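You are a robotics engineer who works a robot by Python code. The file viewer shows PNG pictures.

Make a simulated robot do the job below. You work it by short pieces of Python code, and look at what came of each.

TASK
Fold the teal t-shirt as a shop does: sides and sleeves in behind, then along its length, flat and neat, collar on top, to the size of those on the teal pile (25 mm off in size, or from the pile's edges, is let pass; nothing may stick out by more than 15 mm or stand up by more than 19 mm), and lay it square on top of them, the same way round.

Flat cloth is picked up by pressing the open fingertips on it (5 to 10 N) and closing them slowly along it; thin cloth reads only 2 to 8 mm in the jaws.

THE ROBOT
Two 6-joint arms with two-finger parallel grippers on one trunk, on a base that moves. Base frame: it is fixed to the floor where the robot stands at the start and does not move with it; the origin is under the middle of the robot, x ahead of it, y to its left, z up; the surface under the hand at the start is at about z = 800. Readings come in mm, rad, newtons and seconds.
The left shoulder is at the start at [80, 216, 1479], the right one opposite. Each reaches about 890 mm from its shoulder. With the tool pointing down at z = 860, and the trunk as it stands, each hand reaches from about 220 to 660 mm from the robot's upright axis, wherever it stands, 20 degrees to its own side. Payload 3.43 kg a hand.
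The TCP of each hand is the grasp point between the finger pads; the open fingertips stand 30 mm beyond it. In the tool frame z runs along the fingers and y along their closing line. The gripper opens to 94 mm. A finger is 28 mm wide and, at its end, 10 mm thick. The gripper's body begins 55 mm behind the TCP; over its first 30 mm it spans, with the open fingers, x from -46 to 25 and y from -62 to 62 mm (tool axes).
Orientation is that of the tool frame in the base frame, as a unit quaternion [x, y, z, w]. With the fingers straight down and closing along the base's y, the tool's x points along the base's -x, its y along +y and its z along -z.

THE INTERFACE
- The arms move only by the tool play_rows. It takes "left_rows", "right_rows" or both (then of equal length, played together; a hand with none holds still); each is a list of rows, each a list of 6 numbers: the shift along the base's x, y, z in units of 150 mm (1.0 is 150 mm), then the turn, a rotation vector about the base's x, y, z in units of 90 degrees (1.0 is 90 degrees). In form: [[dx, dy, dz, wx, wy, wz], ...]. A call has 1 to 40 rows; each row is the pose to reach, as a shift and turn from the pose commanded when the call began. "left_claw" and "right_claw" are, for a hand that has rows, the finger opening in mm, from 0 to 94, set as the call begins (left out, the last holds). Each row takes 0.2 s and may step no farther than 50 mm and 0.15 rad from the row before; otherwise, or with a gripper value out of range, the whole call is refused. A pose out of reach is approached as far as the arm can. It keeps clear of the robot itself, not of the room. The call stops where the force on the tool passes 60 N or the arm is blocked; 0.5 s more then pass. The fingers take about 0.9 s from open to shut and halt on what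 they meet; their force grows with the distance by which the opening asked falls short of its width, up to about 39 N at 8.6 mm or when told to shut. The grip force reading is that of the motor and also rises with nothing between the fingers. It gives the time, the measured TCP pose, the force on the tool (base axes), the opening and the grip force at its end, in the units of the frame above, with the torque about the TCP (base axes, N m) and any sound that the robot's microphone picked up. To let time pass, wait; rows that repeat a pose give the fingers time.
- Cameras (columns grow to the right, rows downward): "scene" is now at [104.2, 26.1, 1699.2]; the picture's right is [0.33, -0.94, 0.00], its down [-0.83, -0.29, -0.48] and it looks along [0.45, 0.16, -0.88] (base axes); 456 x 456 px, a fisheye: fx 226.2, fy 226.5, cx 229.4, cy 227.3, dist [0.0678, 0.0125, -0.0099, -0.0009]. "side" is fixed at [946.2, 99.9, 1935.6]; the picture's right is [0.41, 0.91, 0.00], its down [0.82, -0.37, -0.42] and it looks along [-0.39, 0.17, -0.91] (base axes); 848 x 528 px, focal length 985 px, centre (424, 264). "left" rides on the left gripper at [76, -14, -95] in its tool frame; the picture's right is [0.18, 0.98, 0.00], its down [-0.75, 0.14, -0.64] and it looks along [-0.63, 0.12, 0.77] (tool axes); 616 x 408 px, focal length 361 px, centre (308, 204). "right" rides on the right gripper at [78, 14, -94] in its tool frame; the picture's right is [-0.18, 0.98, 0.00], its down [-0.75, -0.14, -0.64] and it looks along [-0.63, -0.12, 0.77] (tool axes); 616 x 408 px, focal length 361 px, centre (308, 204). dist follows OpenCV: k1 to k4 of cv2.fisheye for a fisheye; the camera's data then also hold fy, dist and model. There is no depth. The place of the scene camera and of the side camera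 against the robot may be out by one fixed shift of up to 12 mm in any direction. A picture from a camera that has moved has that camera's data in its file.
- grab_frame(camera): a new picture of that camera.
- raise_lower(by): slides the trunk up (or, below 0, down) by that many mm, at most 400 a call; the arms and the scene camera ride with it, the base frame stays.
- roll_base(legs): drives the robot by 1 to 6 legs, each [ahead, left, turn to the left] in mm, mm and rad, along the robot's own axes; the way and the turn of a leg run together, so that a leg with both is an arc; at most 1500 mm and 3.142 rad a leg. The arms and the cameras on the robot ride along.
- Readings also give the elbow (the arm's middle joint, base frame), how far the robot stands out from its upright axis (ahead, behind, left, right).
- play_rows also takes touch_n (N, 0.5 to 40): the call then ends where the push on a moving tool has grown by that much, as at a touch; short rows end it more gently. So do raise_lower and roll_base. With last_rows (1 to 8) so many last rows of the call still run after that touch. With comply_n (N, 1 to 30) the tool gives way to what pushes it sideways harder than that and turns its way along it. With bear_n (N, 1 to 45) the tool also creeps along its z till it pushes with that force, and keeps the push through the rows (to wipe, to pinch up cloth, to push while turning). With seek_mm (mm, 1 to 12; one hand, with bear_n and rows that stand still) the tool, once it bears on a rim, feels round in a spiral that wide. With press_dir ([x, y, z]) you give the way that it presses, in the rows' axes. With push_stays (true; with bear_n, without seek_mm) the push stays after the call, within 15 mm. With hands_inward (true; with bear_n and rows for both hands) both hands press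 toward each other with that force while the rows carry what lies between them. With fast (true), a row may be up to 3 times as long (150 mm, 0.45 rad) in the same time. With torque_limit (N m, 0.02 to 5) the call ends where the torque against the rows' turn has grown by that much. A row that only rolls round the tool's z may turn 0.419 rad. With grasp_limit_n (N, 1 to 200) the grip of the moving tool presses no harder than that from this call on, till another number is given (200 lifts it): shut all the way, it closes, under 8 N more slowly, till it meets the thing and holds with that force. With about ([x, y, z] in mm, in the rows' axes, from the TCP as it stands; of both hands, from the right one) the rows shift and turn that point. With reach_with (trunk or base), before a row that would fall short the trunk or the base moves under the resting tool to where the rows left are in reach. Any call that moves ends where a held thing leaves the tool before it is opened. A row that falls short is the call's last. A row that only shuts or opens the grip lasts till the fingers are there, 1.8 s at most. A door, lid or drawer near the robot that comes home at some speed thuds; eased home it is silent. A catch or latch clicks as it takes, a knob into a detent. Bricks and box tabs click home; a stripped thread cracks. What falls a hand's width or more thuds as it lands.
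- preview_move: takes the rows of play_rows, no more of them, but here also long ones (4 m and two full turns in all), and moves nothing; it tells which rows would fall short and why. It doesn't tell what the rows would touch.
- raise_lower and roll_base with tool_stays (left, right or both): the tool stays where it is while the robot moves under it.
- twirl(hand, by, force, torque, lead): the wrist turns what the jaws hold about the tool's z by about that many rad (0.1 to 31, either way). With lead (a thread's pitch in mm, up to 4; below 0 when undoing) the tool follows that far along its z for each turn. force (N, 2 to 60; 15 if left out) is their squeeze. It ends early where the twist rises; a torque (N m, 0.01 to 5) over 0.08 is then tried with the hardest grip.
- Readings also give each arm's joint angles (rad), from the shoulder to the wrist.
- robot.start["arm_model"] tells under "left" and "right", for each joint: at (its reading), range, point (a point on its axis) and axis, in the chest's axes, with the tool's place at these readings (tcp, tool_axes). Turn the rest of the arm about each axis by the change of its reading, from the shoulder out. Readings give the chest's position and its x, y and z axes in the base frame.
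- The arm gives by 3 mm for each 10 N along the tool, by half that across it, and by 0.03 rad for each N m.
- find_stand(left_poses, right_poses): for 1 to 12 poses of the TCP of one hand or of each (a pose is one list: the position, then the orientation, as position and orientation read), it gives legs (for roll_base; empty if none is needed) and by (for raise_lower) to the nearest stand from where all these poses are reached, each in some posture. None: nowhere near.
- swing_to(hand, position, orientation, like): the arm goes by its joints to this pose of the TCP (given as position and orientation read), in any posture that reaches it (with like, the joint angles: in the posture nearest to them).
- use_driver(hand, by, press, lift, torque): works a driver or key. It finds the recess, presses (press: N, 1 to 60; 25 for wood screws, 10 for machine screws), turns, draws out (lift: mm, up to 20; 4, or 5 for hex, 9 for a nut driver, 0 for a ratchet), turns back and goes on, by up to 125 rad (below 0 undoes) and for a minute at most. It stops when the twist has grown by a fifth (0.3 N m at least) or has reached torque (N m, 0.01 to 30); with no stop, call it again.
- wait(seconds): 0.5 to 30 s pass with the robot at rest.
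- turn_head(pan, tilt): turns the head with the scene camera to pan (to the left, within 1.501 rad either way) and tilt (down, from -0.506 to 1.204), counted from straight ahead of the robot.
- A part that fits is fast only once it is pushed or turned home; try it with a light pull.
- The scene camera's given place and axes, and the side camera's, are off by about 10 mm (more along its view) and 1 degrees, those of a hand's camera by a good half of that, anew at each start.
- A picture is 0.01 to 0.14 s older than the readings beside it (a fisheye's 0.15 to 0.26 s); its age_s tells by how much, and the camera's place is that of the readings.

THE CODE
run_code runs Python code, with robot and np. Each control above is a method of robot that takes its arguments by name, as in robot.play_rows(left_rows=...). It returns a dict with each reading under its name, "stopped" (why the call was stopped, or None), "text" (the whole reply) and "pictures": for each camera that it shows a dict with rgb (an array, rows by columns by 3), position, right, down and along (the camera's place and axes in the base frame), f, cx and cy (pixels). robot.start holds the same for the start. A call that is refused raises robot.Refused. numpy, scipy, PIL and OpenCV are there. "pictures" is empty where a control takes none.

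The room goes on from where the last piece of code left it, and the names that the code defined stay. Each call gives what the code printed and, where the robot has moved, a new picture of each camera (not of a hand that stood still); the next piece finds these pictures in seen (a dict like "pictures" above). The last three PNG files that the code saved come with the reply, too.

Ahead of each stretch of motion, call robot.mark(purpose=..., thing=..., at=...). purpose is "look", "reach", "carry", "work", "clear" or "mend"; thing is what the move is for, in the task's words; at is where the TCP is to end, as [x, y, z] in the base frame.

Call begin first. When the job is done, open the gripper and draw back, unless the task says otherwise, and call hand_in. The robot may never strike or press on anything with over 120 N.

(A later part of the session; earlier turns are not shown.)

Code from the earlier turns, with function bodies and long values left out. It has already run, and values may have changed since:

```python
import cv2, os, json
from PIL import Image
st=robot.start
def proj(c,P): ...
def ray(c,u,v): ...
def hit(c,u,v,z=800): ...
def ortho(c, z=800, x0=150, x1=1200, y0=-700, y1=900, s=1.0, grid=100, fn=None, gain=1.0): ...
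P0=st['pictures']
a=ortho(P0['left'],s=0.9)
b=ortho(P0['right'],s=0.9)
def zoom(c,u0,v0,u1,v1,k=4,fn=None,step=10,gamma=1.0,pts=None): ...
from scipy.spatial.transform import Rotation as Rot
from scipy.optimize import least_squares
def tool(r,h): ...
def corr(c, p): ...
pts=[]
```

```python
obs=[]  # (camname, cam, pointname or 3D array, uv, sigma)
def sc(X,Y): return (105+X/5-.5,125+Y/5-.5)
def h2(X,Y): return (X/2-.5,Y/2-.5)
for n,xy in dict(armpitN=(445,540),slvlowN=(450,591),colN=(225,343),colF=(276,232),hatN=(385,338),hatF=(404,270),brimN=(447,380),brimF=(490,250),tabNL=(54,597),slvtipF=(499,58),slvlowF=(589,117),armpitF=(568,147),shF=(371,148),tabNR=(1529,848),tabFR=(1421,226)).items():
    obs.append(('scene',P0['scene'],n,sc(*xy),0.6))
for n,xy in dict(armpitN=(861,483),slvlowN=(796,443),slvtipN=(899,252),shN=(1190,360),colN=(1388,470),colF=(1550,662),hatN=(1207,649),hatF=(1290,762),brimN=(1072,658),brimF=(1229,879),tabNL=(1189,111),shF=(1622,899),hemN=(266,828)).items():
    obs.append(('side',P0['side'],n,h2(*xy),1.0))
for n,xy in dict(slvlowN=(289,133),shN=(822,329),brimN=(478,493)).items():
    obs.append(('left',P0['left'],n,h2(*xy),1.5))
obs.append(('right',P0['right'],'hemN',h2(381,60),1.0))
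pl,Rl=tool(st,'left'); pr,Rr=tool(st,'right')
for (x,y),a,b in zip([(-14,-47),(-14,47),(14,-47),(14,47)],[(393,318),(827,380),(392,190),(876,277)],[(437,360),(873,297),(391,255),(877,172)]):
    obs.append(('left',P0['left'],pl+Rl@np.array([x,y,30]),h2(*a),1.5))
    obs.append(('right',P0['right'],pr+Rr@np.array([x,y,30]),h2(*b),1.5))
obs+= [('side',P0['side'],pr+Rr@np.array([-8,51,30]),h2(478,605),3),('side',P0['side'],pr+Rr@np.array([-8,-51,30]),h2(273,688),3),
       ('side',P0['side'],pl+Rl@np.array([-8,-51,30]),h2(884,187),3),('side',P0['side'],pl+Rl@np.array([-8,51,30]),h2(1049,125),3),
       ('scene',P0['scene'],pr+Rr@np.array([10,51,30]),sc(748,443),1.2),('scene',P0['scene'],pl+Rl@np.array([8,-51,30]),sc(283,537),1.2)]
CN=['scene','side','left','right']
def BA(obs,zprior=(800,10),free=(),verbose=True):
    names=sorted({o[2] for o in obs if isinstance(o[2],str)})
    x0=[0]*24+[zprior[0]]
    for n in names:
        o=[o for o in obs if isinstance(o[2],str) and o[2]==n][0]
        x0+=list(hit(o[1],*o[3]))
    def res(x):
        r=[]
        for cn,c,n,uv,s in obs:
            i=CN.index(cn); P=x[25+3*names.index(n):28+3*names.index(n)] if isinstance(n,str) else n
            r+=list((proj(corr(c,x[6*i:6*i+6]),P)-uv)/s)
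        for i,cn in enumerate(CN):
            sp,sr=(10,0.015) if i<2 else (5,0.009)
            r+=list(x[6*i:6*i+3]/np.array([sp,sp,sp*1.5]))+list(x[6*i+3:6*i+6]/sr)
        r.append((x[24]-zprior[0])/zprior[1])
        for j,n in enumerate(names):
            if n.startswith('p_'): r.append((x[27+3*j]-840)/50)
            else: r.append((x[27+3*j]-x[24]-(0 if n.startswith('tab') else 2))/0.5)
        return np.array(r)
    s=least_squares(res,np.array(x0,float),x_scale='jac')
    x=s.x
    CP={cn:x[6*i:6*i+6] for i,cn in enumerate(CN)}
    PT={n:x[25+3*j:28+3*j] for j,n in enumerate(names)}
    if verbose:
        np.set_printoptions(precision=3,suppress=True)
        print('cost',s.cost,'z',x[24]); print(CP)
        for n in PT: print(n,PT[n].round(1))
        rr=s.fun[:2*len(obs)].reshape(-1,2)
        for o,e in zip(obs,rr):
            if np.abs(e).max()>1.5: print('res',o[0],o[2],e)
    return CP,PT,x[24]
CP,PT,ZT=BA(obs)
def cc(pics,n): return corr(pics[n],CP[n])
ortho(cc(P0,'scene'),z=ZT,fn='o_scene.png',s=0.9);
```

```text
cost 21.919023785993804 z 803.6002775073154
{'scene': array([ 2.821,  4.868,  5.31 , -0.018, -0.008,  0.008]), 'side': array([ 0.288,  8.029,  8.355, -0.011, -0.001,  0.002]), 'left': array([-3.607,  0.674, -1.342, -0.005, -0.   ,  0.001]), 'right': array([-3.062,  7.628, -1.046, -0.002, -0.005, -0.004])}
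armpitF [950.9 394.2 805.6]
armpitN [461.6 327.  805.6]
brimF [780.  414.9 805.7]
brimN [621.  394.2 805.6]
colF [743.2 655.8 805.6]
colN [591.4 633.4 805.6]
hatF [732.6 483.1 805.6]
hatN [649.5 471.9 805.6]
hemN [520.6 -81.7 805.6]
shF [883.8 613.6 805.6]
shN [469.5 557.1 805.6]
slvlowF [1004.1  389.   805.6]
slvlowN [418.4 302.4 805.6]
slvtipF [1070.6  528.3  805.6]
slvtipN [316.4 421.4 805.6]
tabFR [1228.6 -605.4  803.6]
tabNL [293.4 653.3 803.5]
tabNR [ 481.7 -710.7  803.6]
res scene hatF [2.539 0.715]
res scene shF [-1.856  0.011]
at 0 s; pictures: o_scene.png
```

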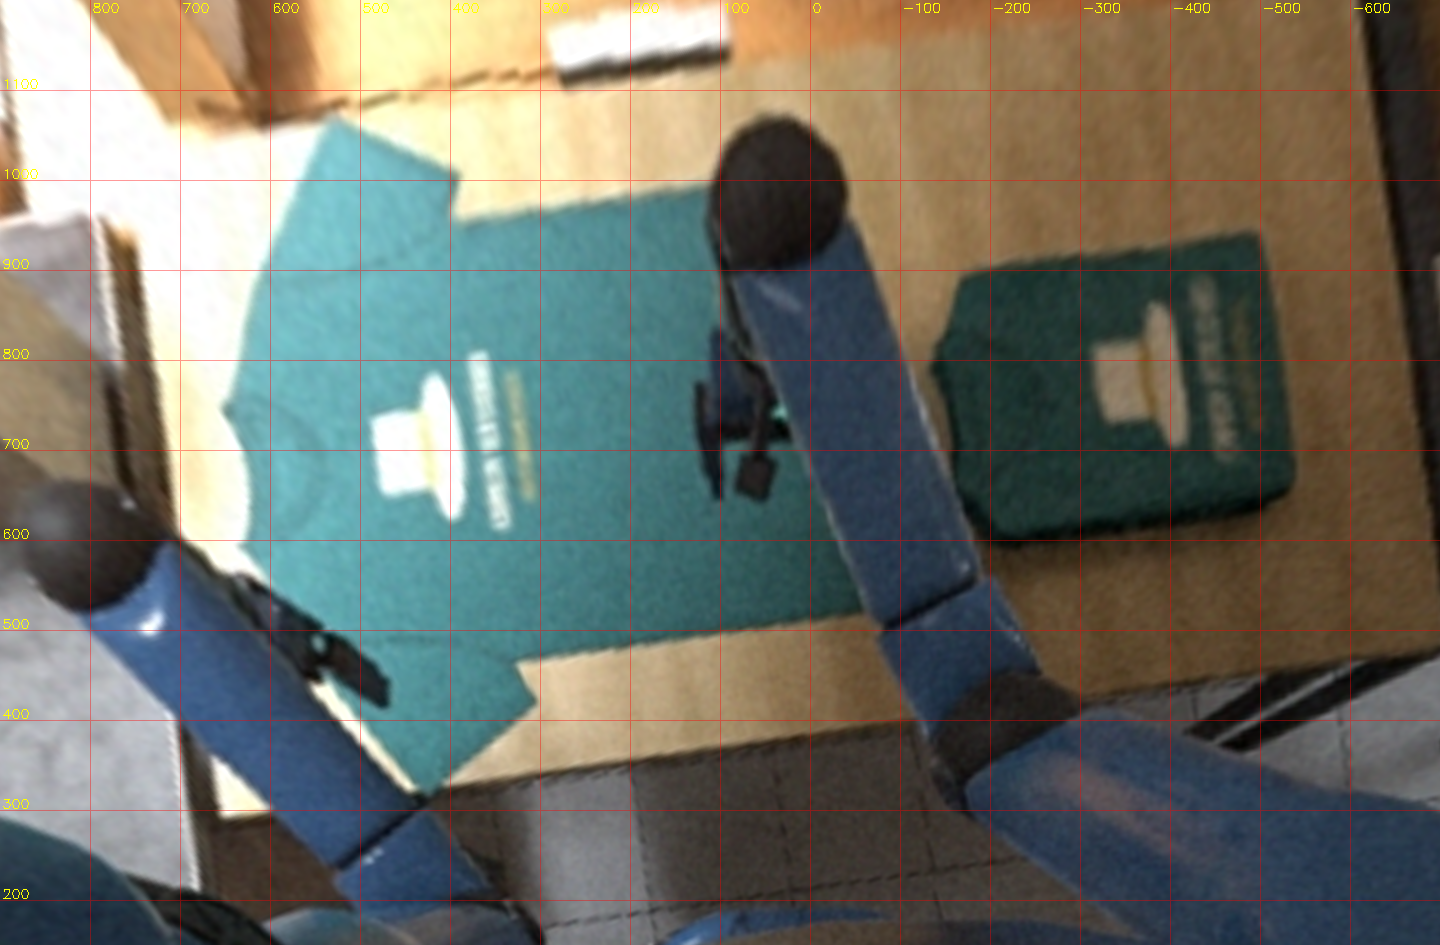

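```python
def tri(L):
    A=np.zeros((3,3));b=np.zeros(3)
    for c,uv in L:
        d=ray(c,*uv); M=np.eye(3)-np.outer(d,d); A+=M; b+=M@c['position']
    P=np.linalg.solve(A,b)
    return P,[np.round(proj(c,P)-uv,1) for c,uv in L]
print(tri([(cc(P0,'side'),h2(65,986)),(cc(P0,'right'),h2(152,266))]))
print('hat corner',tri([(cc(P0,'scene'),sc(1196,502)),(cc(P0,'right'),h2(93,468))]))
TH=np.radians(8.0); RT=Rot.from_euler('z',TH).as_matrix()
def toT(P): return np.asarray(P,float)@RT
def toB(P): return np.asarray(P,float)@RT.T
def camT(c):
    d=dict(c)
    for k in ['position','right','down','along']: d[k]=toT(c[k])
    return d
def ct(pics,n): return camT(cc(pics,n))
for n in PT: print(n,toT(PT[n]).round(1))
ortho(ct(P0,'scene'),z=835,x0=450,x1=950,y0=-700,y1=-150,s=2,grid=50,fn='z1.png',gain=1.8);
ortho(ct(P0,'right'),z=835,x0=450,x1=950,y0=-700,y1=-150,s=2,grid=50,fn='z2.png',gain=1.5);
ortho(ct(P0,'side'),z=805,x0=330,x1=1000,y0=-350,y1=650,s=1.5,grid=50,fn='z3.png');
```

```text
(array([ 576.504, -201.2  ,  853.651]), [array([-1.8, -0.5]), array([2.5, 0.3])])
hat corner (array([ 680.538, -299.621,  867.131]), [array([-0.1,  0.4]), array([0.5, 1.7])])
armpitF [996.5 258.  805.6]
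armpitN [502.6 259.6 805.6]
brimF [830.2 302.3 805.7]
brimN [669.8 303.9 805.6]
colF [827.2 546.  805.6]
colN [673.8 544.9 805.6]
hatF [792.7 376.4 805.6]
hatN [708.8 376.9 805.6]
hemN [ 504.2 -153.3  805.6]
shF [960.6 484.6 805.6]
shN [542.4 486.4 805.6]
slvlowF [1048.5  245.5  805.6]
slvlowN [456.5 241.2 805.6]
slvtipF [1133.7  374.2  805.6]
slvtipN [371.9 373.2 805.6]
tabFR [1132.4 -770.4  803.6]
tabNL [381.5 606.1 803.5]
tabNR [ 378.1 -770.8  803.6]
at 0 s; pictures: z1.png, z2.png, z3.png
```

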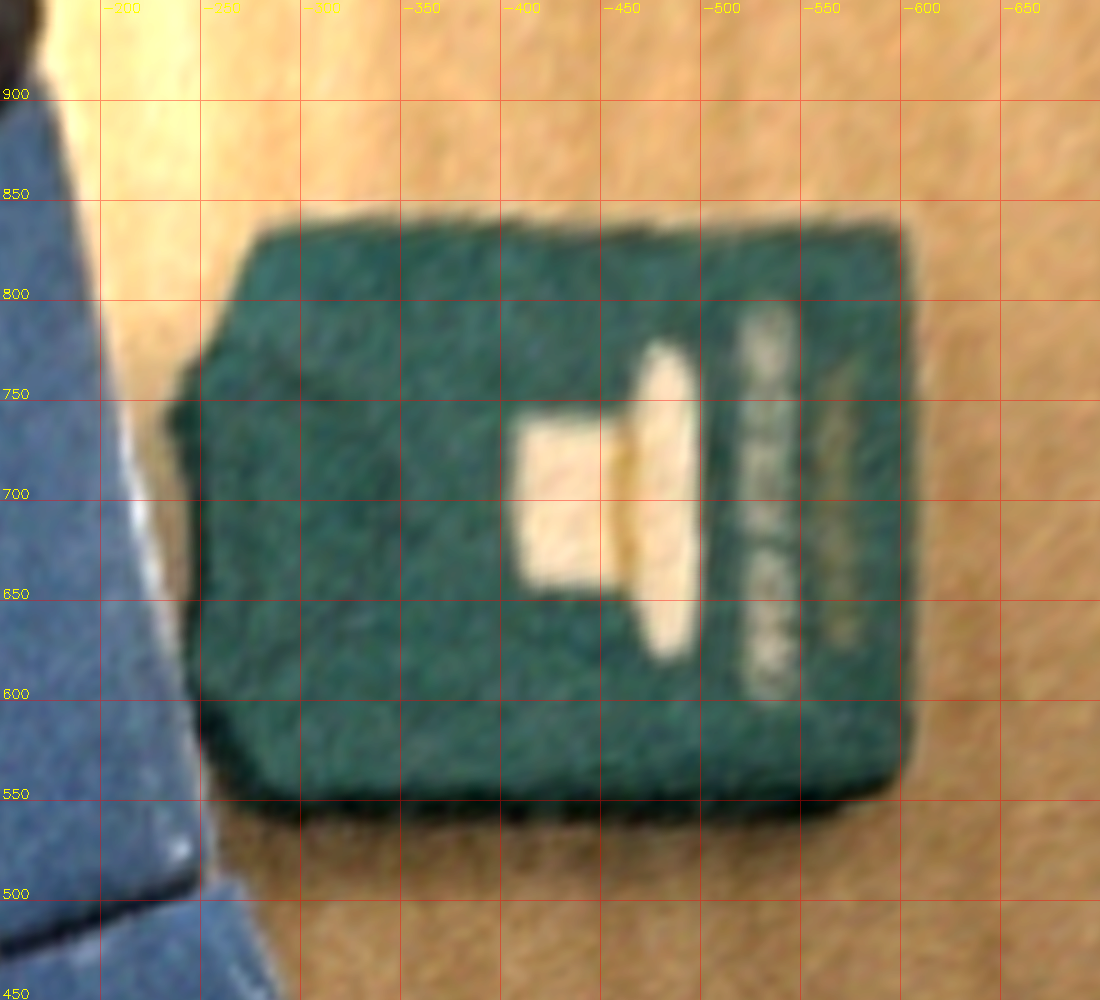

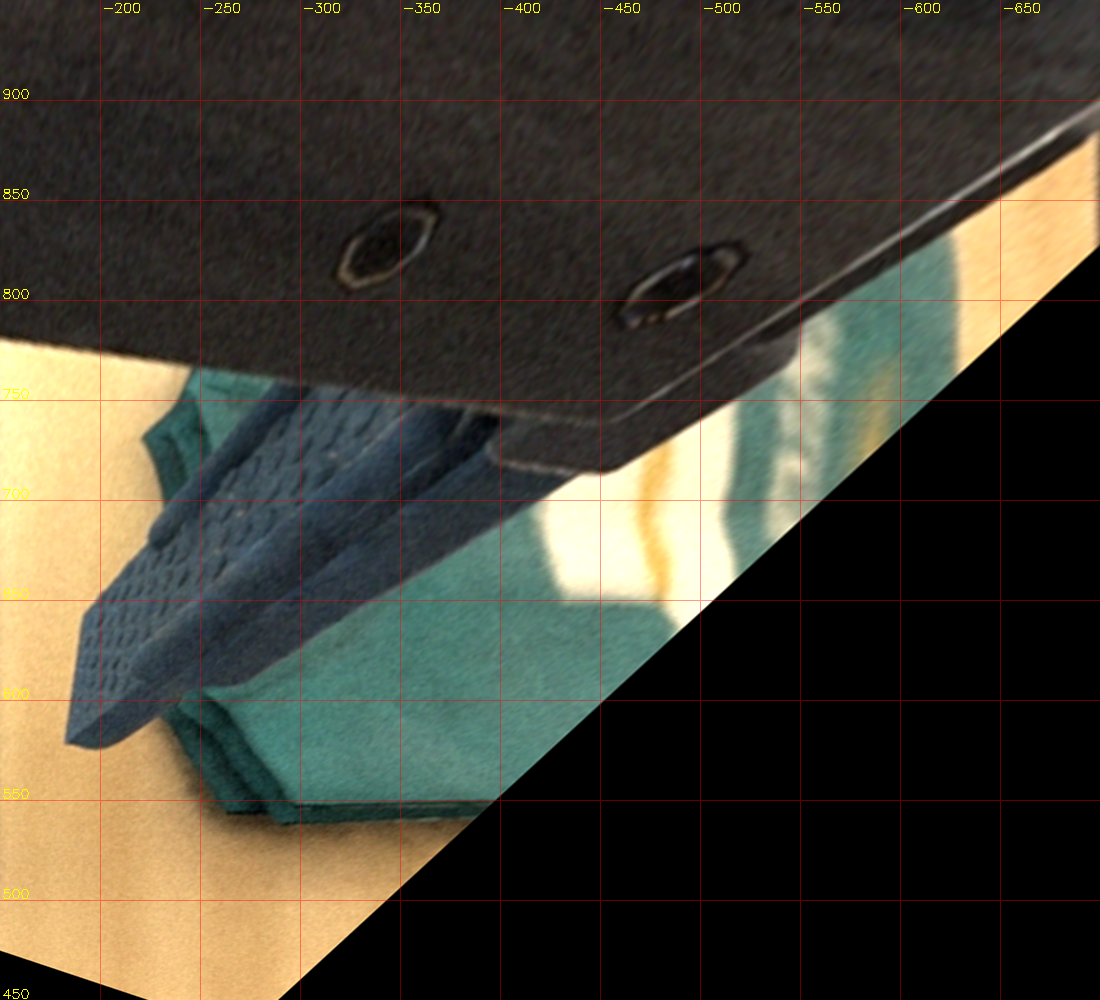

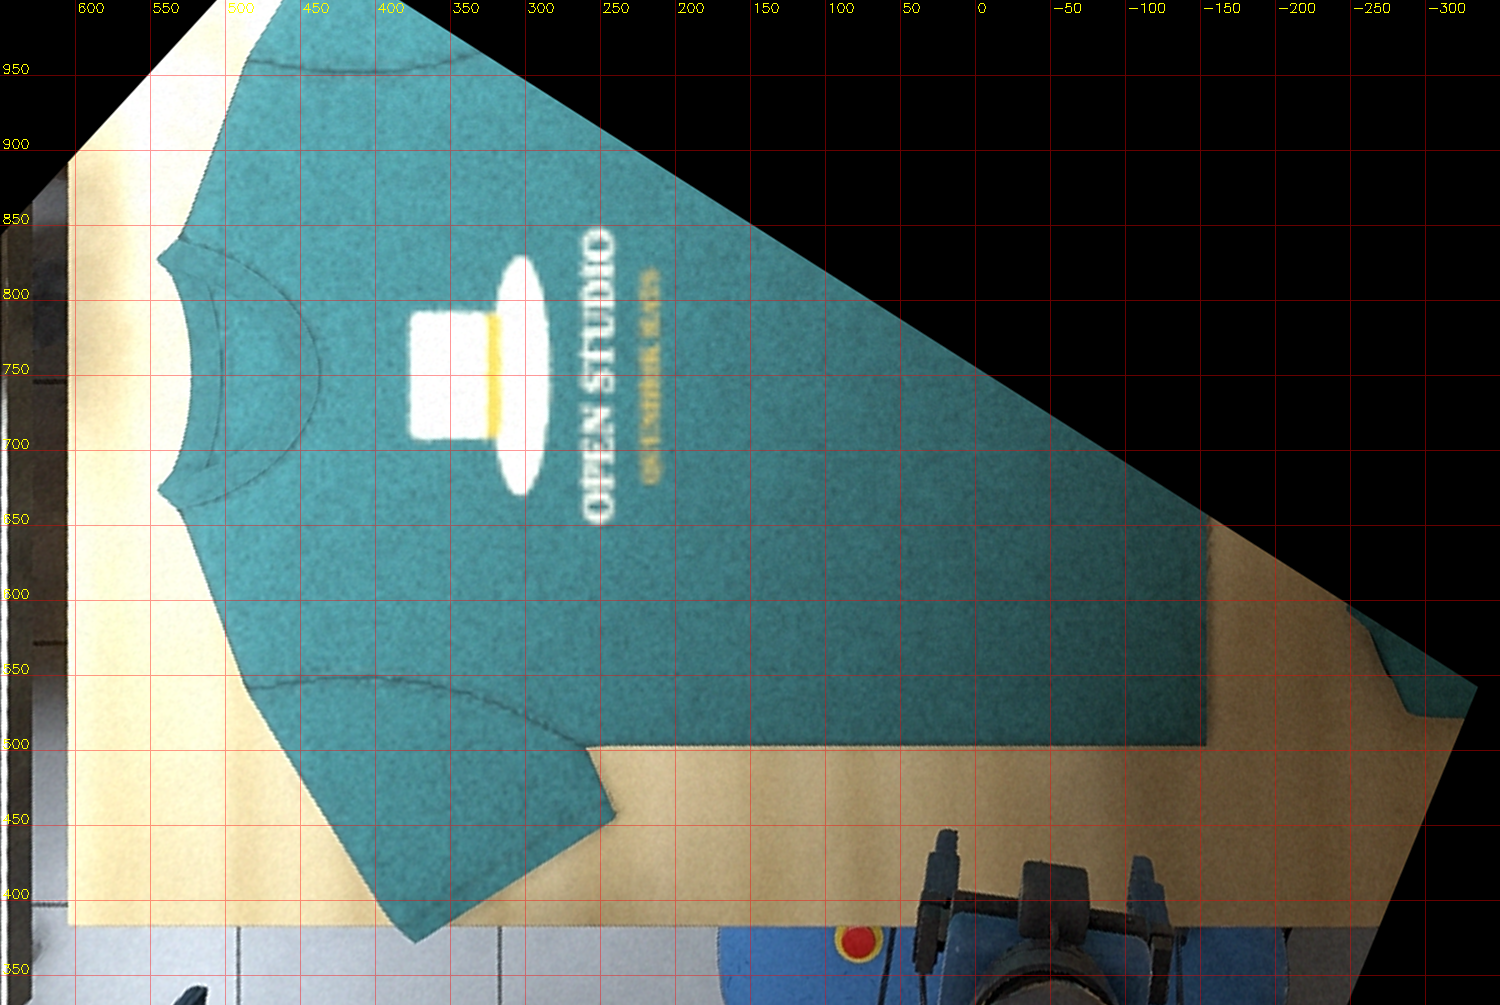

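```python
c=cc(P0,'side')
im=np.ascontiguousarray((255*(c['rgb']/255.)**0.6).astype(np.uint8)); im=cv2.resize(im,None,fx=3,fy=3,interpolation=cv2.INTER_CUBIC)
for z,col in [(200,(255,255,0)),(400,(0,255,0)),(800,(255,0,0))]:
    for r in (100,200):
        t=np.linspace(0,2*np.pi,60); uv=proj(c,np.stack([r*np.cos(t),r*np.sin(t),0*t+z],1))
        cv2.polylines(im,[((uv+.5)*3).astype(np.int32)],False,col,1)
uv=proj(c,np.array([[0,0,z] for z in range(0,1400,100)]))
for p in uv: cv2.circle(im,tuple(((p+.5)*3).astype(int)),3,(255,0,255),-1)
Image.fromarray(im[:1200,:1200]).save('z1.png')
def Rq(R): return Rot.from_matrix(R).as_quat()
RD=np.array([[-1,0,0],[0,1,0],[0,0,-1.]])
def Rz(d): return Rot.from_euler('z',d,degrees=True).as_matrix()
def Rx(d): return Rot.from_euler('x',d,degrees=True).as_matrix()
def Ry(d): return Rot.from_euler('y',d,degrees=True).as_matrix()
RL=Rz(-90)@RD; RR=Rz(90)@RD
print(RL[:,0],RR[:,0])
def pose(pT,RTf): return list(toB(pT))+list(Rq(RT@RTf))
Lp=[pose([a,485,z],RL) for a,z in [(610,830),(770,1110),(500,850),(780,830),(500,1110)]]
Rp=[pose([a,-131,z],RR) for a,z in [(610,830),(770,1110),(500,850),(780,830),(500,1110)]]
print(robot.find_stand(left_poses=Lp,right_poses=Rp))
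```

```text
[-0.  1.  0.] [-0. -1.  0.]
{'stopped': None, 'text': 'legs: None\nby: None', 'legs': None, 'by': None, 'pictures': {}}
at 0 s; pictures: scene, side, z1.png
```

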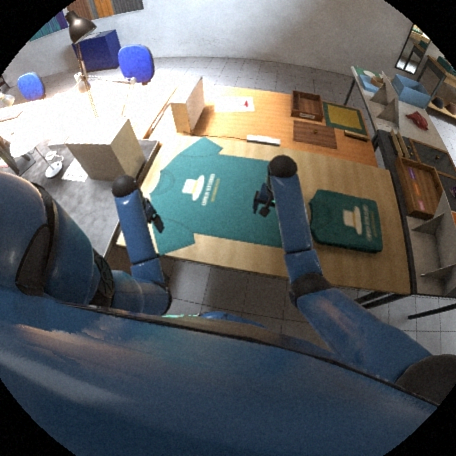

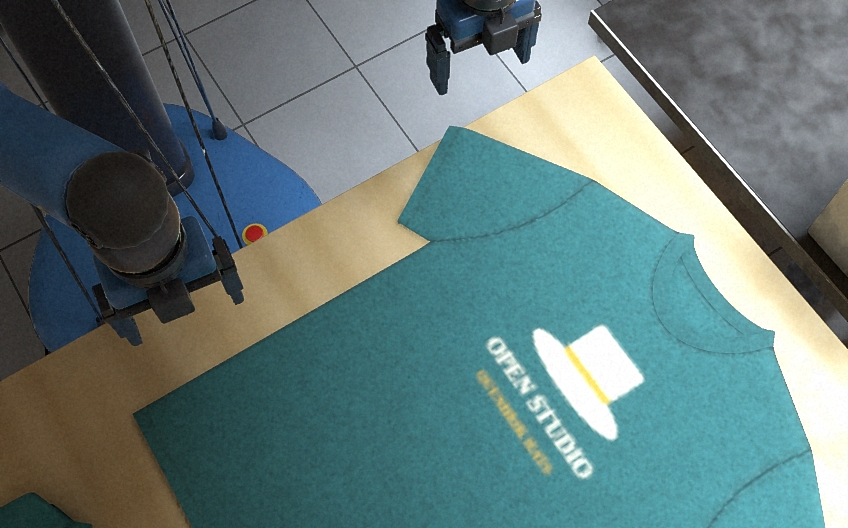

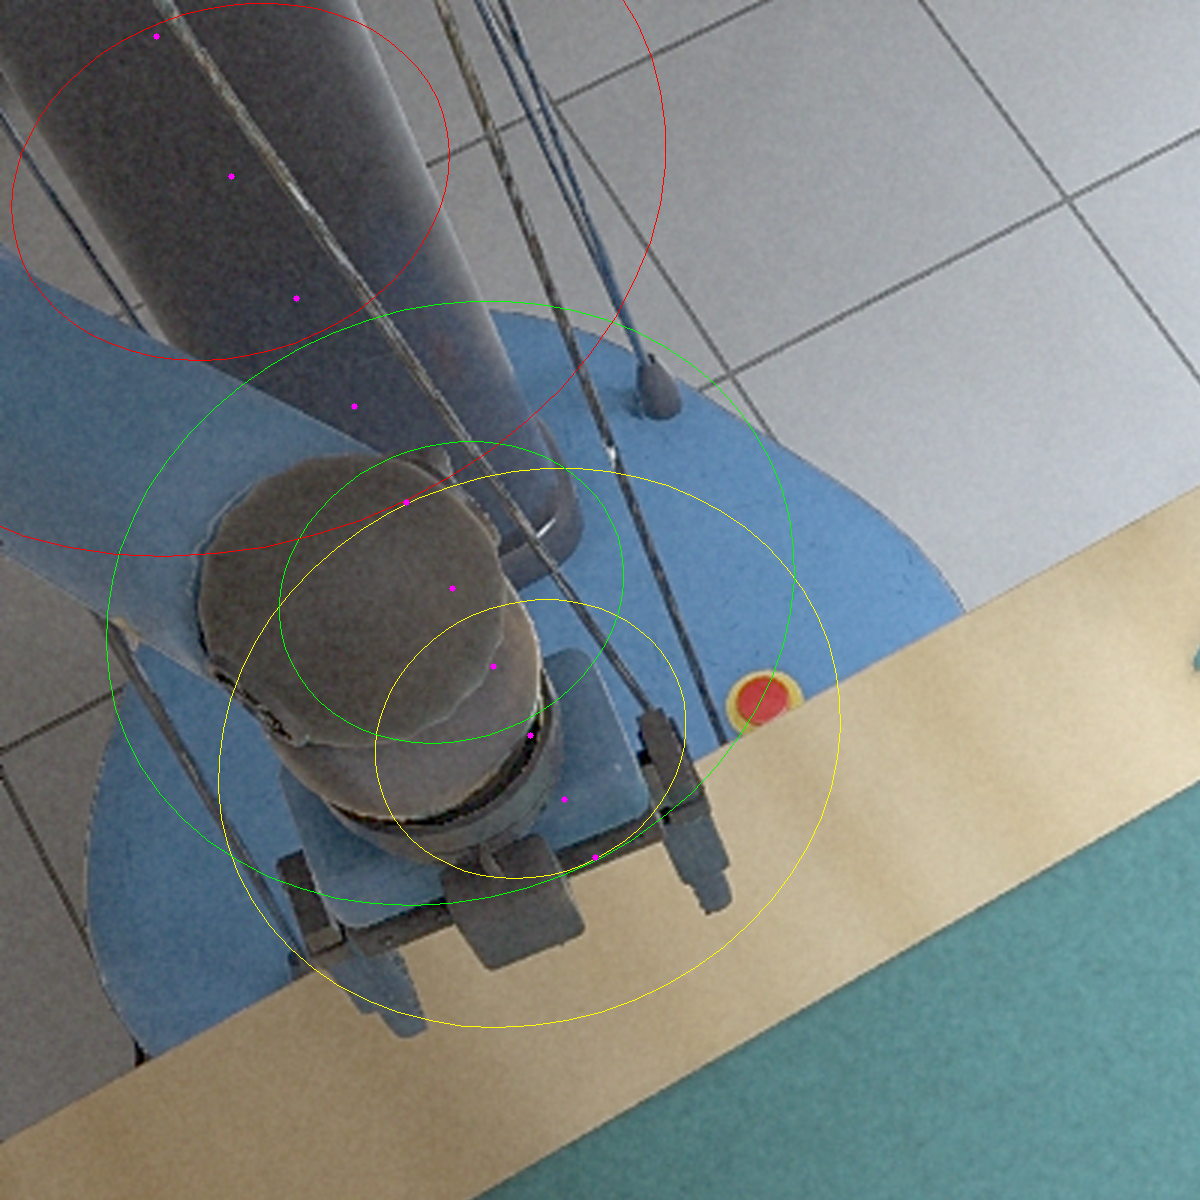

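```python
AM=st['arm_model']
def fk(h,q):
    m=AM[h]; R=np.eye(3); t=np.zeros(3); P=[]
    for i in range(7):
        p=np.array(m['point'][i]); P.append(R@p+t)
        if i==2: continue
        ax=np.array(m['axis'][i]); ax=ax/np.linalg.norm(ax)
        Ri=Rot.from_rotvec(ax*(q[i]-m['at'][i])).as_matrix()
        t=R@(p-Ri@p)+t; R=R@Ri
    return R@np.array(m['tcp'])+t, R@np.array(m['tool_axes']).T, np.array(P)
IDX=[0,1,3,4,5,6]
def ik(h,p,R,q0=None):
    m=AM[h]; q0=np.array(m['at'] if q0 is None else q0,float)
    def res(x):
        q=np.zeros(7); q[IDX]=x; pp,RR_,_=fk(h,q)
        return np.r_[(pp-p),200*Rot.from_matrix(RR_@R.T).as_rotvec()]
    s=least_squares(res,q0[IDX]); q=np.zeros(7); q[IDX]=s.x
    rg=np.array(m['range']); mg=np.minimum(q-rg[:,0],rg[:,1]-q)[IDX]
    return q,np.linalg.norm(s.fun),mg
def chk(h,pT,R,stand,q0=None):
    # stand: a,b,zc,(heading rel T deg)
    H=Rz(stand[3]) if len(stand)>3 else np.eye(3)
    p=H.T@(np.array(pT,float)-np.array(stand[:3])); q,e,mg=ik(h,p,H.T@R,q0)
    P=fk(h,q)[2]@H.T+np.array(stand[:3])
    return q,e,mg,P
# tilt>0: fingers point away from the robot
def RLt(t): return Ry(-t)@RL
def RRt(t): return Ry(-t)@RR
print(RLt(30)[:,2])
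for stand in [(150,177,1479),(150,177,1400),(150,177,1340)]:
    print(stand)
    for a,z,t in [(610,833,0),(760,1110,20),(760,1110,35),(500,835,45),(460,835,45),(740,833,0),(780,833,0),(480,1100,30),(480,1100,45),(630,950,0),(630,950,-15),(740,840,-20),(740,840,-30)]:
        q,e,mg,P=chk('left',[a,485,z],RLt(t),stand)
        print((a,z,t),q.round(2),round(e,1),'margin',mg.min().round(2),'elbow',P[3].round())
```

```text
[ 0.5    0.    -0.866]
(150, 177, 1479)
(610, 833, 0) [ 0.24  0.13  0.    1.28 -0.   -1.41 -1.81] 0.0 margin 0.59 elbow [ 311.  412. 1125.]
(760, 1110, 20) [ 0.2   0.42  0.    1.72  0.07 -1.79 -1.74] 0.0 margin 0.21 elbow [ 408.  428. 1163.]
(760, 1110, 35) [ 0.22  0.28  0.    1.86  0.13 -1.53 -1.76] 0.0 margin 0.48 elbow [ 361.  422. 1141.]
(500, 835, 45) [ 0.64 -0.45  0.    1.62  0.77 -0.65 -2.71] 0.0 margin 0.29 elbow [ 131.  319. 1136.]
(460, 835, 45) [ 0.83 -0.52  0.    1.66  0.87 -0.75 -2.93] 0.0 margin 0.07 elbow [ 130.  284. 1146.]
(740, 833, 0) [ 0.18  0.67  0.    0.41  0.   -1.08 -1.75] 0.0 margin 0.38 elbow [ 481.  438. 1219.]
(780, 833, 0) [ 0.17  0.79  0.    0.22  0.   -0.94 -1.74] 21.6 margin 0.18 elbow [ 509.  439. 1250.]
(480, 1100, 30) [ 0.56 -0.41  0.    2.57  0.27 -1.7  -2.03] 0.0 margin -0.0 elbow [ 136.  334. 1132.]
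(480, 1100, 45) [ 0.72 -0.58  0.    2.55  0.5  -1.36 -2.24] 0.0 margin 0.02 elbow [ 104.  282. 1155.]
(630, 950, 0) [ 0.23  0.15  0.    1.62 -0.   -1.77 -1.8 ] 0.0 margin 0.23 elbow [ 320.  413. 1127.]
(630, 950, -15) [ 0.2   0.3   0.    1.4  -0.06 -1.96 -1.79] 0.0 margin 0.05 elbow [ 370.  421. 1144.]
(740, 840, -20) [ 0.16  0.81  0.    0.22 -0.05 -1.24 -1.71] 39.2 margin 0.18 elbow [ 513.  438. 1255.]
(740, 840, -30) [ 0.15  0.81  0.    0.22 -0.07 -1.33 -1.7 ] 62.9 margin 0.18 elbow [ 515.  436. 1258.]
(150, 177, 1400)
(610, 833, 0) [ 0.24  0.1   0.    1.57 -0.   -1.67 -1.81] 0.0 margin 0.34 elbow [ 299.  409. 1043.]
(760, 1110, 20) [ 0.2   0.53  0.    1.81  0.07 -2.   -1.73] 0.0 margin 0.01 elbow [ 442.  435. 1107.]
(760, 1110, 35) [ 0.22  0.39  0.    1.97  0.13 -1.76 -1.73] 0.0 margin 0.25 elbow [ 398.  430. 1079.]
(500, 835, 45) [ 0.64 -0.53  0.    1.94  0.61 -0.83 -2.49] 0.0 margin 0.51 elbow [ 108.  302. 1069.]
(460, 835, 45) [ 0.83 -0.61  0.    1.97  0.72 -0.91 -2.72] 0.0 margin 0.28 elbow [ 110.  262. 1082.]
(740, 833, 0) [ 0.18  0.49  0.    1.    0.   -1.5  -1.75] 0.0 margin 0.51 elbow [ 431.  429. 1099.]
(780, 833, 0) [ 0.17  0.67  0.    0.69  0.   -1.36 -1.74] 0.0 margin 0.65 elbow [ 481.  435. 1140.]
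(480, 1100, 30) [ 0.56 -0.2   0.    2.74  0.31 -2.06 -1.92] 0.0 margin -0.17 elbow [ 198.  373. 1038.]
(480, 1100, 45) [ 0.72 -0.43  0.    2.75  0.49 -1.66 -2.08] 0.0 margin -0.19 elbow [ 142.  315. 1055.]
(630, 950, 0) [ 0.23  0.2   0.    1.81 -0.   -2.01 -1.8 ] 0.0 margin -0.01 elbow [ 335.  417. 1052.]
(630, 950, -15) [ 0.2   0.33  0.    1.6  -0.06 -2.19 -1.8 ] 0.0 margin -0.18 elbow [ 379.  423. 1069.]
(740, 840, -20) [ 0.16  0.91  0.    0.22 -0.05 -1.45 -1.71] 6.5 margin 0.18 elbow [ 534.  441. 1207.]
(740, 840, -30) [ 0.15  0.91  0.    0.22 -0.07 -1.54 -1.71] 31.0 margin 0.18 elbow [ 536.  439. 1208.]
(150, 177, 1340)
(610, 833, 0) [ 0.24  0.11  0.    1.75 -0.   -1.86 -1.81] 0.0 margin 0.15 elbow [304. 411. 984.]
(760, 1110, 20) [ 0.2   0.64  0.    1.85  0.08 -2.15 -1.71] 0.0 margin -0.14 elbow [ 472.  441. 1073.]
(760, 1110, 35) [ 0.22  0.51  0.    2.01  0.13 -1.92 -1.71] 0.0 margin 0.09 elbow [ 433.  438. 1041.]
(500, 835, 45) [ 0.64 -0.56  0.    2.14  0.53 -0.97 -2.37] 0.0 margin 0.42 elbow [  99.  296. 1014.]
(460, 835, 45) [ 0.83 -0.65  0.    2.18  0.65 -1.04 -2.59] 0.0 margin 0.38 elbow [ 101.  253. 1029.]
(740, 833, 0) [ 0.18  0.48  0.    1.22  0.   -1.7  -1.75] 0.0 margin 0.31 elbow [ 425.  428. 1035.]
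(780, 833, 0) [ 0.17  0.62  0.    0.98  0.   -1.6  -1.74] 0.0 margin 0.41 elbow [ 466.  432. 1066.]
(480, 1100, 30) [ 0.56  0.05  0.    2.83  0.4  -2.38 -1.77] 0.0 margin -0.38 elbow [277. 422. 980.]
(480, 1100, 45) [ 0.72 -0.2   0.    2.88  0.53 -1.98 -1.9 ] 0.0 margin -0.31 elbow [203. 369. 978.]
(630, 950, 0) [ 0.23  0.27  0.    1.93 -0.   -2.19 -1.8 ] 0.0 margin -0.18 elbow [ 357.  422. 1000.]
(630, 950, -15) [ 0.2   0.38  0.    1.72 -0.07 -2.36 -1.82] 0.0 margin -0.35 elbow [ 397.  427. 1018.]
(740, 840, -20) [ 0.16  0.76  0.    0.71 -0.06 -1.81 -1.73] 0.0 margin 0.19 elbow [ 502.  436. 1102.]
(740, 840, -30) [ 0.15  0.99  0.    0.22 -0.08 -1.69 -1.71] 10.2 margin 0.18 elbow [ 549.  441. 1172.]
at 0 s; pictures: none, as the robot has not moved
```

```python
LOG=[]
def show(r):
    global last
    last=r; LOG.append(r)
    print('t',r['time'],'stopped',r['stopped'])
    for h in ['left','right']:
        if h+'_position' in r:
            p,R=tool(r,h)
            print(h,'T',toT(p).round(1),'zax',toT(R[:,2]).round(2),'F',np.round(toT(r[h+'_ft_force']),1),'gap',r[h+'_finger_gap'],'grip',r[h+'_grasp_force'],'q',r[h+'_joint angles'])
    b=r.get('robot x, y, heading')
    if b is not None: print('base T',toT([b[0],b[1],0]).round(1)[:2],'head',round(np.degrees(b[2]-TH),2),'chest z',r['chest position'][2])
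def leg_to(a,b,hd,r):
    x,y,h=r['robot x, y, heading']; tgt=toB([a,b,0]); dh=TH+np.radians(hd)-h
    d=Rz(-np.degrees(h+dh/2))@(tgt-np.array([x,y,0])); k=1/np.sinc(dh/2/np.pi)
    return [float(d[0]*k),float(d[1]*k),float(dh)]
lg=leg_to(135,177,0,st); print(lg)
robot.mark(purpose='reach',thing='teal t-shirt',at=list(toB([610,485,833])))
r=robot.roll_base(legs=[lg]); show(r); print(r['text'])
```

```text
[122.35974406219789, 186.5998577193961, 0.14062634015954636]
t 2.3 stopped None
left T [ 499.4  619.  1009.9] zax [-0. -0. -1.] F [1.7 1.7 1.6] gap 94.0 grip 0.2 q [0.654, 0.049, 0.0, 1.95, 0.0, -1.998, -0.654]
right T [ 662.9  214.5 1049.5] zax [-0. -0. -1.] F [ 1.5  1.2 -1.9] gap 94.0 grip 0.1 q [-0.501, 0.48, 0.0, 1.463, 0.0, -1.943, 0.501]
base T [135.6 181.9] head 0.08 chest z 1478.7
time: 2.3
left_position: [408.4, 682.5, 1009.9]
left_orientation: [-0.071, 0.997, -0.001, -0.001]
left_ft_force: [1.4, 1.9, 1.6]
left_ft_torque: [-0.24, 0.25, 0.02]
left_finger_gap: 94.0
left_grasp_force: 0.2
left_joint angles: [0.654, 0.049, 0.0, 1.95, 0.0, -1.998, -0.654]
left_elbow: [195.0, 463.0, 1119.0]
right_position: [626.6, 304.7, 1049.5]
right_orientation: [-0.071, 0.998, -0.001, 0.0]
right_ft_force: [1.3, 1.4, -1.9]
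right_ft_torque: [-0.19, 0.16, -0.18]
right_finger_gap: 94.0
right_grasp_force: 0.1
right_joint angles: [-0.501, 0.48, 0.0, 1.463, 0.0, -1.943, 0.501]
right_elbow: [378.0, 117.0, 1175.0]
trunk travel left (down, up): [-810.0, 30.0]
robot x, y, heading: [109.0, 199.0, 0.141]
stands out: [580.0, 410.0, 500.0, 360.0]
chest position: [109.5, 202.1, 1478.7]
chest axes: [[0.9899, 0.1415, -0.0013], [-0.1415, 0.9899, -0.002], [0.001, 0.0022, 1.0]]
head pan, tilt: [0.339, 1.07]
at 2 s; pictures: scene, right, left, side
```

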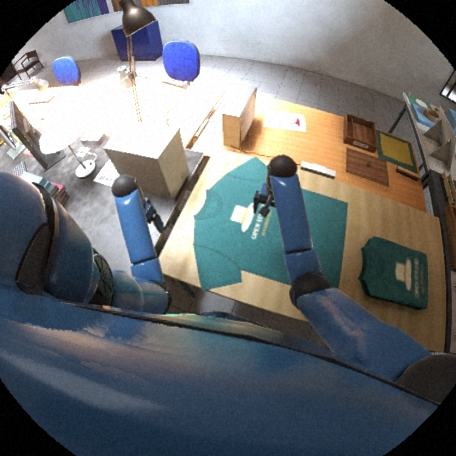

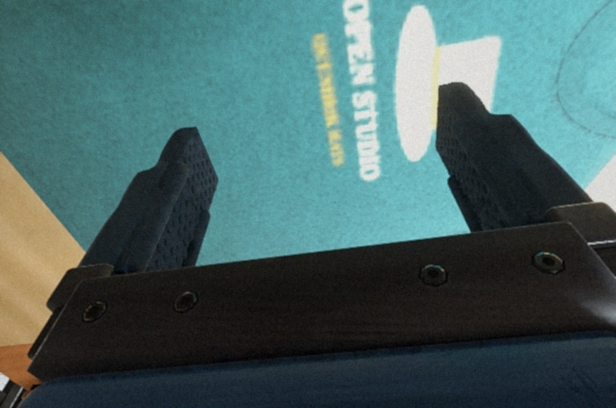

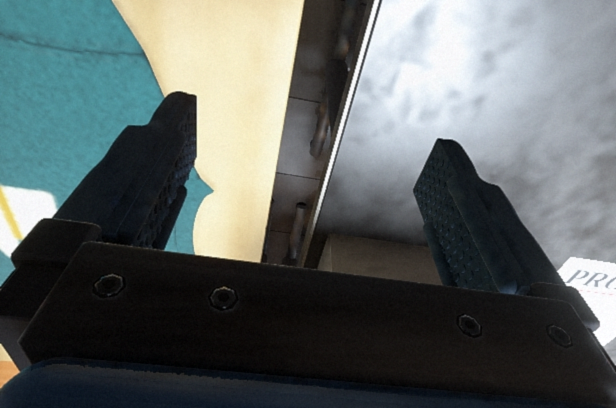

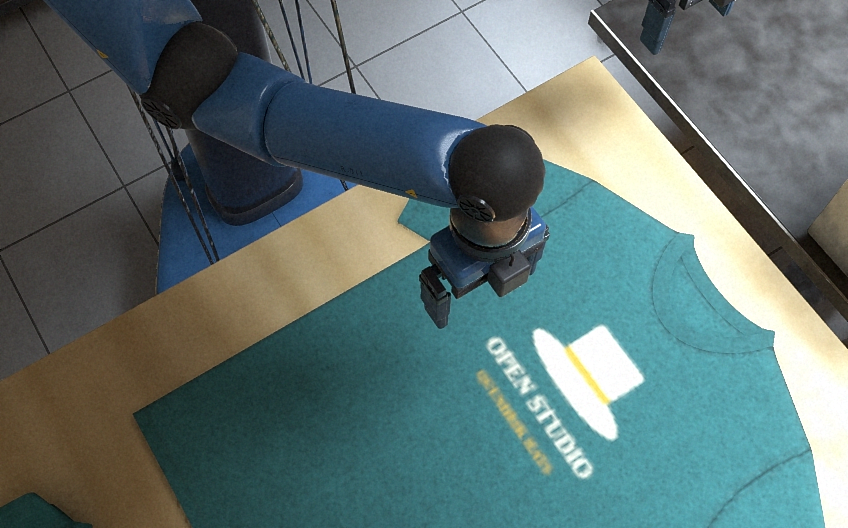

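```python
P1={k:dict(v) for k,v in seen.items()}
zoom(P1['right'],300,0,616,200,4,'z1.png')
zoom(P1['left'],100,100,300,280,4,'z2.png')
zoom(P1['scene'],150,140,456,330,5,'z3.png',gamma=0.8)
```

```text
at 2 s; pictures: z1.png, z2.png, z3.png
```

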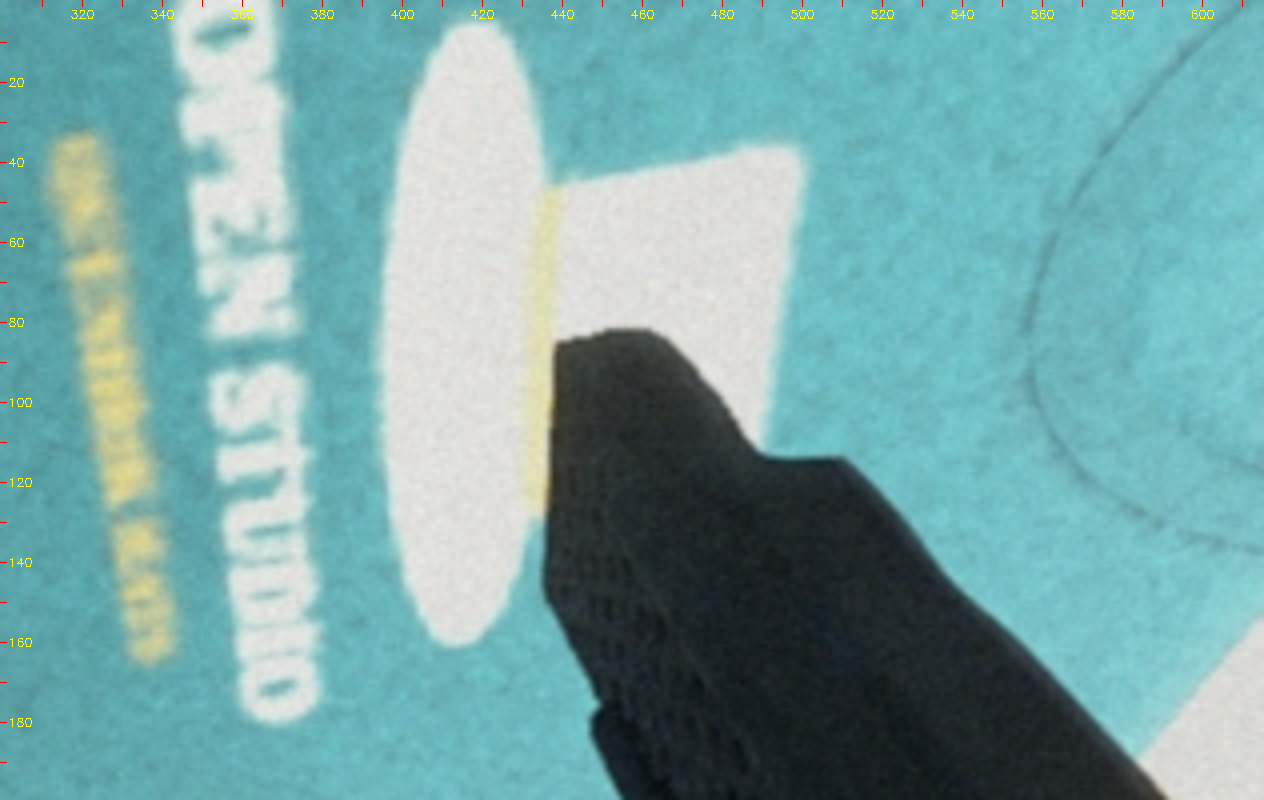

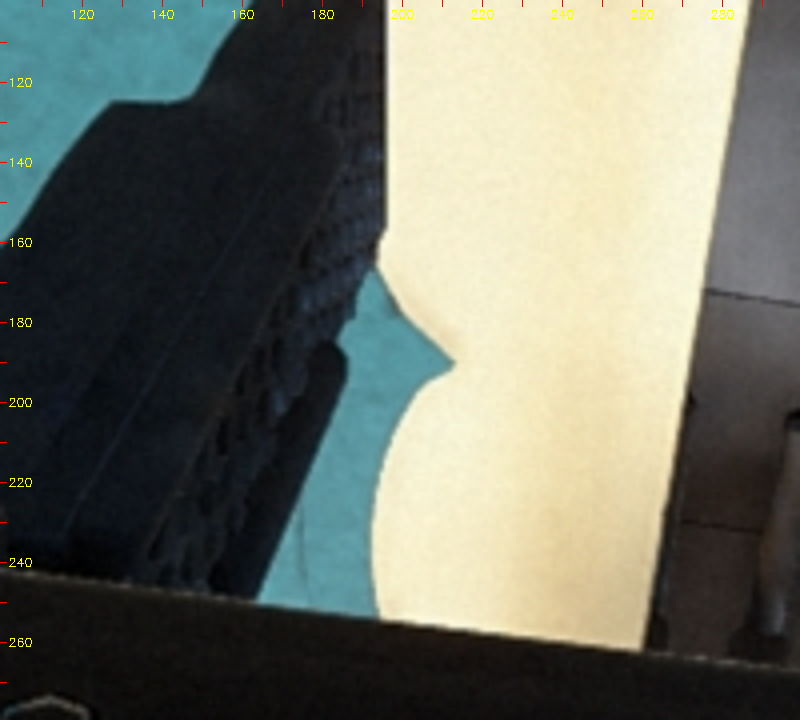

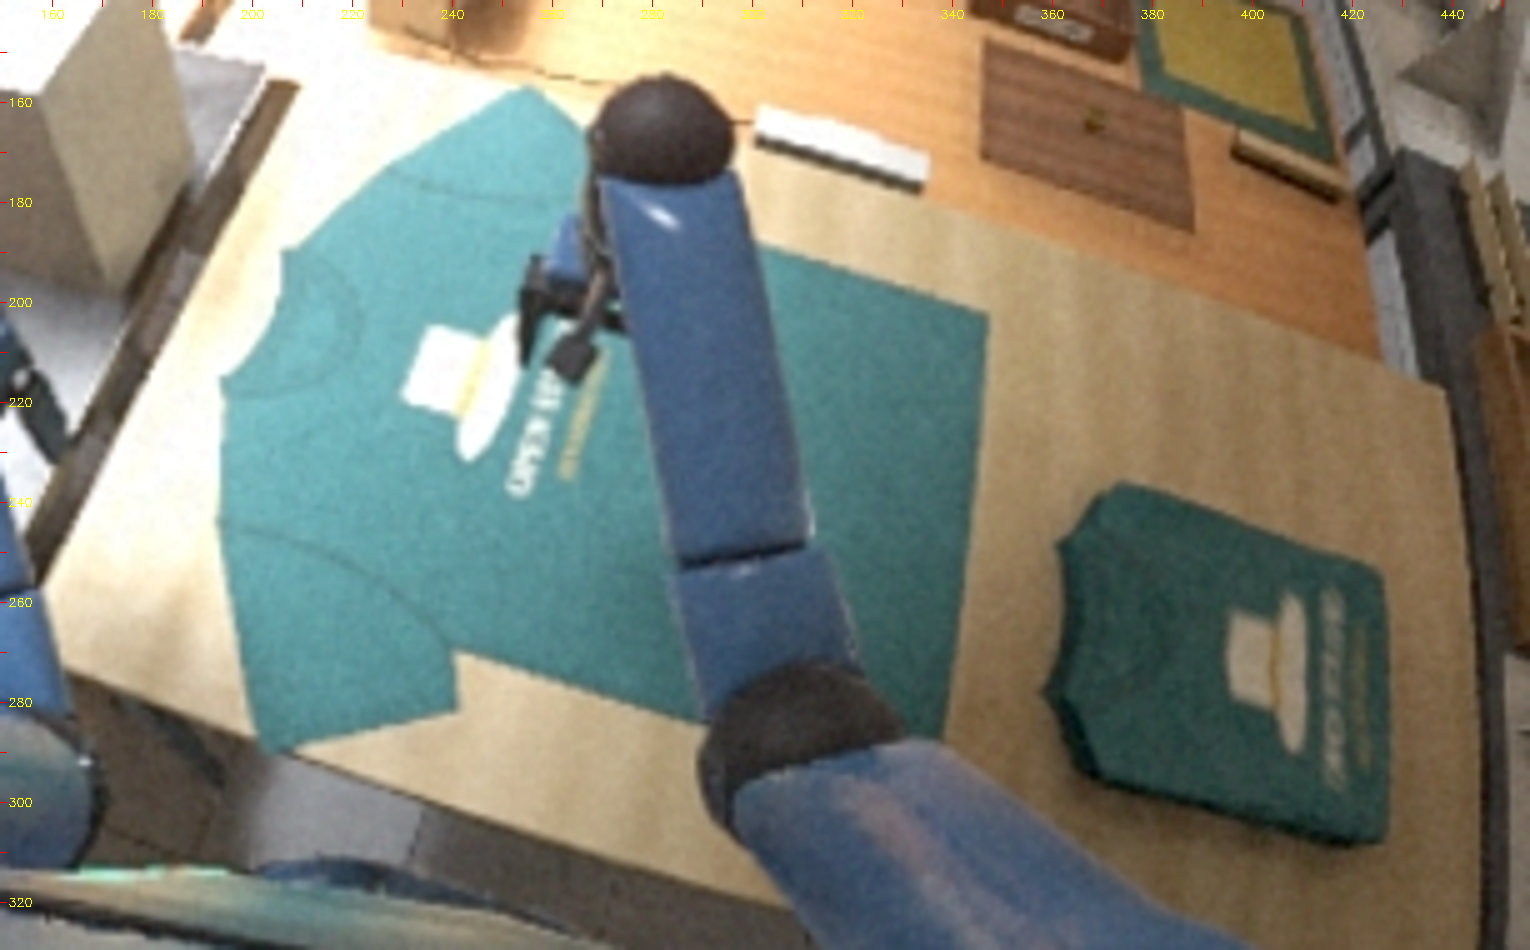

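```python
def zp(u0,v0,k): return lambda X,Y:(u0+X/k-.5,v0+Y/k-.5)
f=zp(300,0,4)
for n,xy in dict(brimN=(474,18),brimF=(453,646),hatN=(806,143)).items(): obs.append(('right',P1['right'],n,f(*xy),1.5))
obs.append(('left',P1['left'],'colN',zp(100,100,4)(456,363),1.0))
f=zp(150,140,5)
for n,xy in dict(armpitN=(454,650),slvlowN=(459,709),slvtipN=(268,757),shN=(217,522),colN=(219,377),colF=(281,251),hatN=(401,399),hatF=(429,323),brimN=(466,461),slvtipF=(528,85),hemF=(989,315),tabFR=(1444,388),p_brimN=(1294,755),p_brimF=(1293,593),p_hatN=(1229,696),p_hatF=(1233,611)).items(): obs.append(('scene',P1['scene'],n,f(*xy),0.6))
for n,xy in dict(p_brimN=(1275,549),p_brimF=(1255,402),p_hatN=(1196,502),p_hatF=(1190,424)).items(): obs.append(('scene',P0['scene'],n,sc(*xy),0.6))
obs.append(('right',P0['right'],'p_hatN',h2(93,468),1.5))
obs.append(('right',P0['right'],'p_shN',h2(152,266),2)); obs.append(('side',P0['side'],'p_shN',h2(65,986),2))
CP,PT,ZT=BA(obs,verbose=False); print(CP,ZT)
for n in PT: print(n,toT(PT[n]).round(1))
from scipy.spatial.transform import Slerp
def cur(h,r=None):
    p,R=tool(r or last,h); return toT(p),RT.T@R
def rows_from(h,path,r=None):
    p0,R0=cur(h,r)
    return [list(map(float,np.r_[toB(np.array(p)-p0)/150,toB(Rot.from_matrix(R@R0.T).as_rotvec())/(np.pi/2)])) for p,R in path]
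def bez(C,t):
    C=[np.array(c,float) for c in C]
    while len(C)>1: C=[a*(1-t)+b*t for a,b in zip(C[:-1],C[1:])]
    return C[0]
def slerp(R0,R1,t): return Rot.from_rotvec(Rot.from_matrix(R1@R0.T).as_rotvec()*t).as_matrix()@R0
def ease(t,k=0.5): return (1-k)*t+k*(3*t*t-2*t**3)
def curve(C,R0,R1,n,k=0.5,rend=1.0,rbeg=0.0):
    return [(bez(C,ease(i/n,k)),slerp(R0,R1,min(1,max(0,(i/n-rbeg)/(rend-rbeg))))) for i in range(1,n+1)]
def steps(h,path):
    p,R=cur(h); m=[0,0]
    for p2,R2 in path:
        m=[max(m[0],np.linalg.norm(p2-p)),max(m[1],Rot.from_matrix(R2@R.T).magnitude())]; p,R=p2,R2
    return np.round(m,3)
def prev(L=None,Rr_=None):
    kw={}
    if L: kw['left_rows']=rows_from('left',L); print('L steps',steps('left',L))
    if Rr_: kw['right_rows']=rows_from('right',Rr_); print('R steps',steps('right',Rr_))
    print(robot.preview_move(**kw)['text'])
def play(L=None,Rr_=None,**kw):
    if L: kw['left_rows']=rows_from('left',L)
    if Rr_: kw['right_rows']=rows_from('right',Rr_)
    r=robot.play_rows(**kw); show(r); return r
pl,Rl=cur('left'); pr,Rr=cur('right')
L=curve([pl,[610,487,940],[610,487,852]],Rl,RL,14,rend=0.86)
R_=curve([pr,[610,-131,980],[610,-131,852]],Rr,RR,14,k=0.3,rend=0.86)
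prev(L,R_)
```

```text
{'scene': array([ 4.144,  5.819, -1.693, -0.02 , -0.008,  0.013]), 'side': array([-2.615, 10.177,  5.056, -0.011,  0.002,  0.004]), 'left': array([-3.955,  0.852, -1.291, -0.003,  0.002,  0.003]), 'right': array([-4.178,  8.211, -1.259,  0.001,  0.002, -0.004])} 800.3292517084444
armpitF [999.1 255.2 802.3]
armpitN [502.8 260.3 802.3]
brimF [832.5 301.5 802.4]
brimN [671.5 303.9 802.4]
colF [830.5 547.1 802.3]
colN [676.  547.2 802.3]
hatF [795.2 377.2 802.3]
hatN [710.5 377.6 802.3]
hemF [ 999.6 -155.9  802.3]
hemN [ 504.4 -153.8  802.4]
p_brimF [ 756.1 -470.6  861.9]
p_brimN [ 606.7 -484.   849. ]
p_hatF [ 717.5 -400.1  861.7]
p_hatN [ 639.7 -405.1  852.5]
p_shN [ 543.2 -280.5  851.7]
shF [964.2 485.  802.4]
shN [544.1 488.5 802.4]
slvlowF [1051.3  242.4  802.3]
slvlowN [456.7 241.3 802.3]
slvtipF [1135.   374.1  802.3]
slvtipN [371.3 374.7 802.3]
tabFR [1131.3 -779.2  800.3]
tabNL [381.9 609.5 800.2]
tabNR [ 371.1 -779.4  800.3]
L steps [23.796  0.131]
R steps [42.237  0.13 ]
every row is in reach
at 2 s; pictures: scene, side
```

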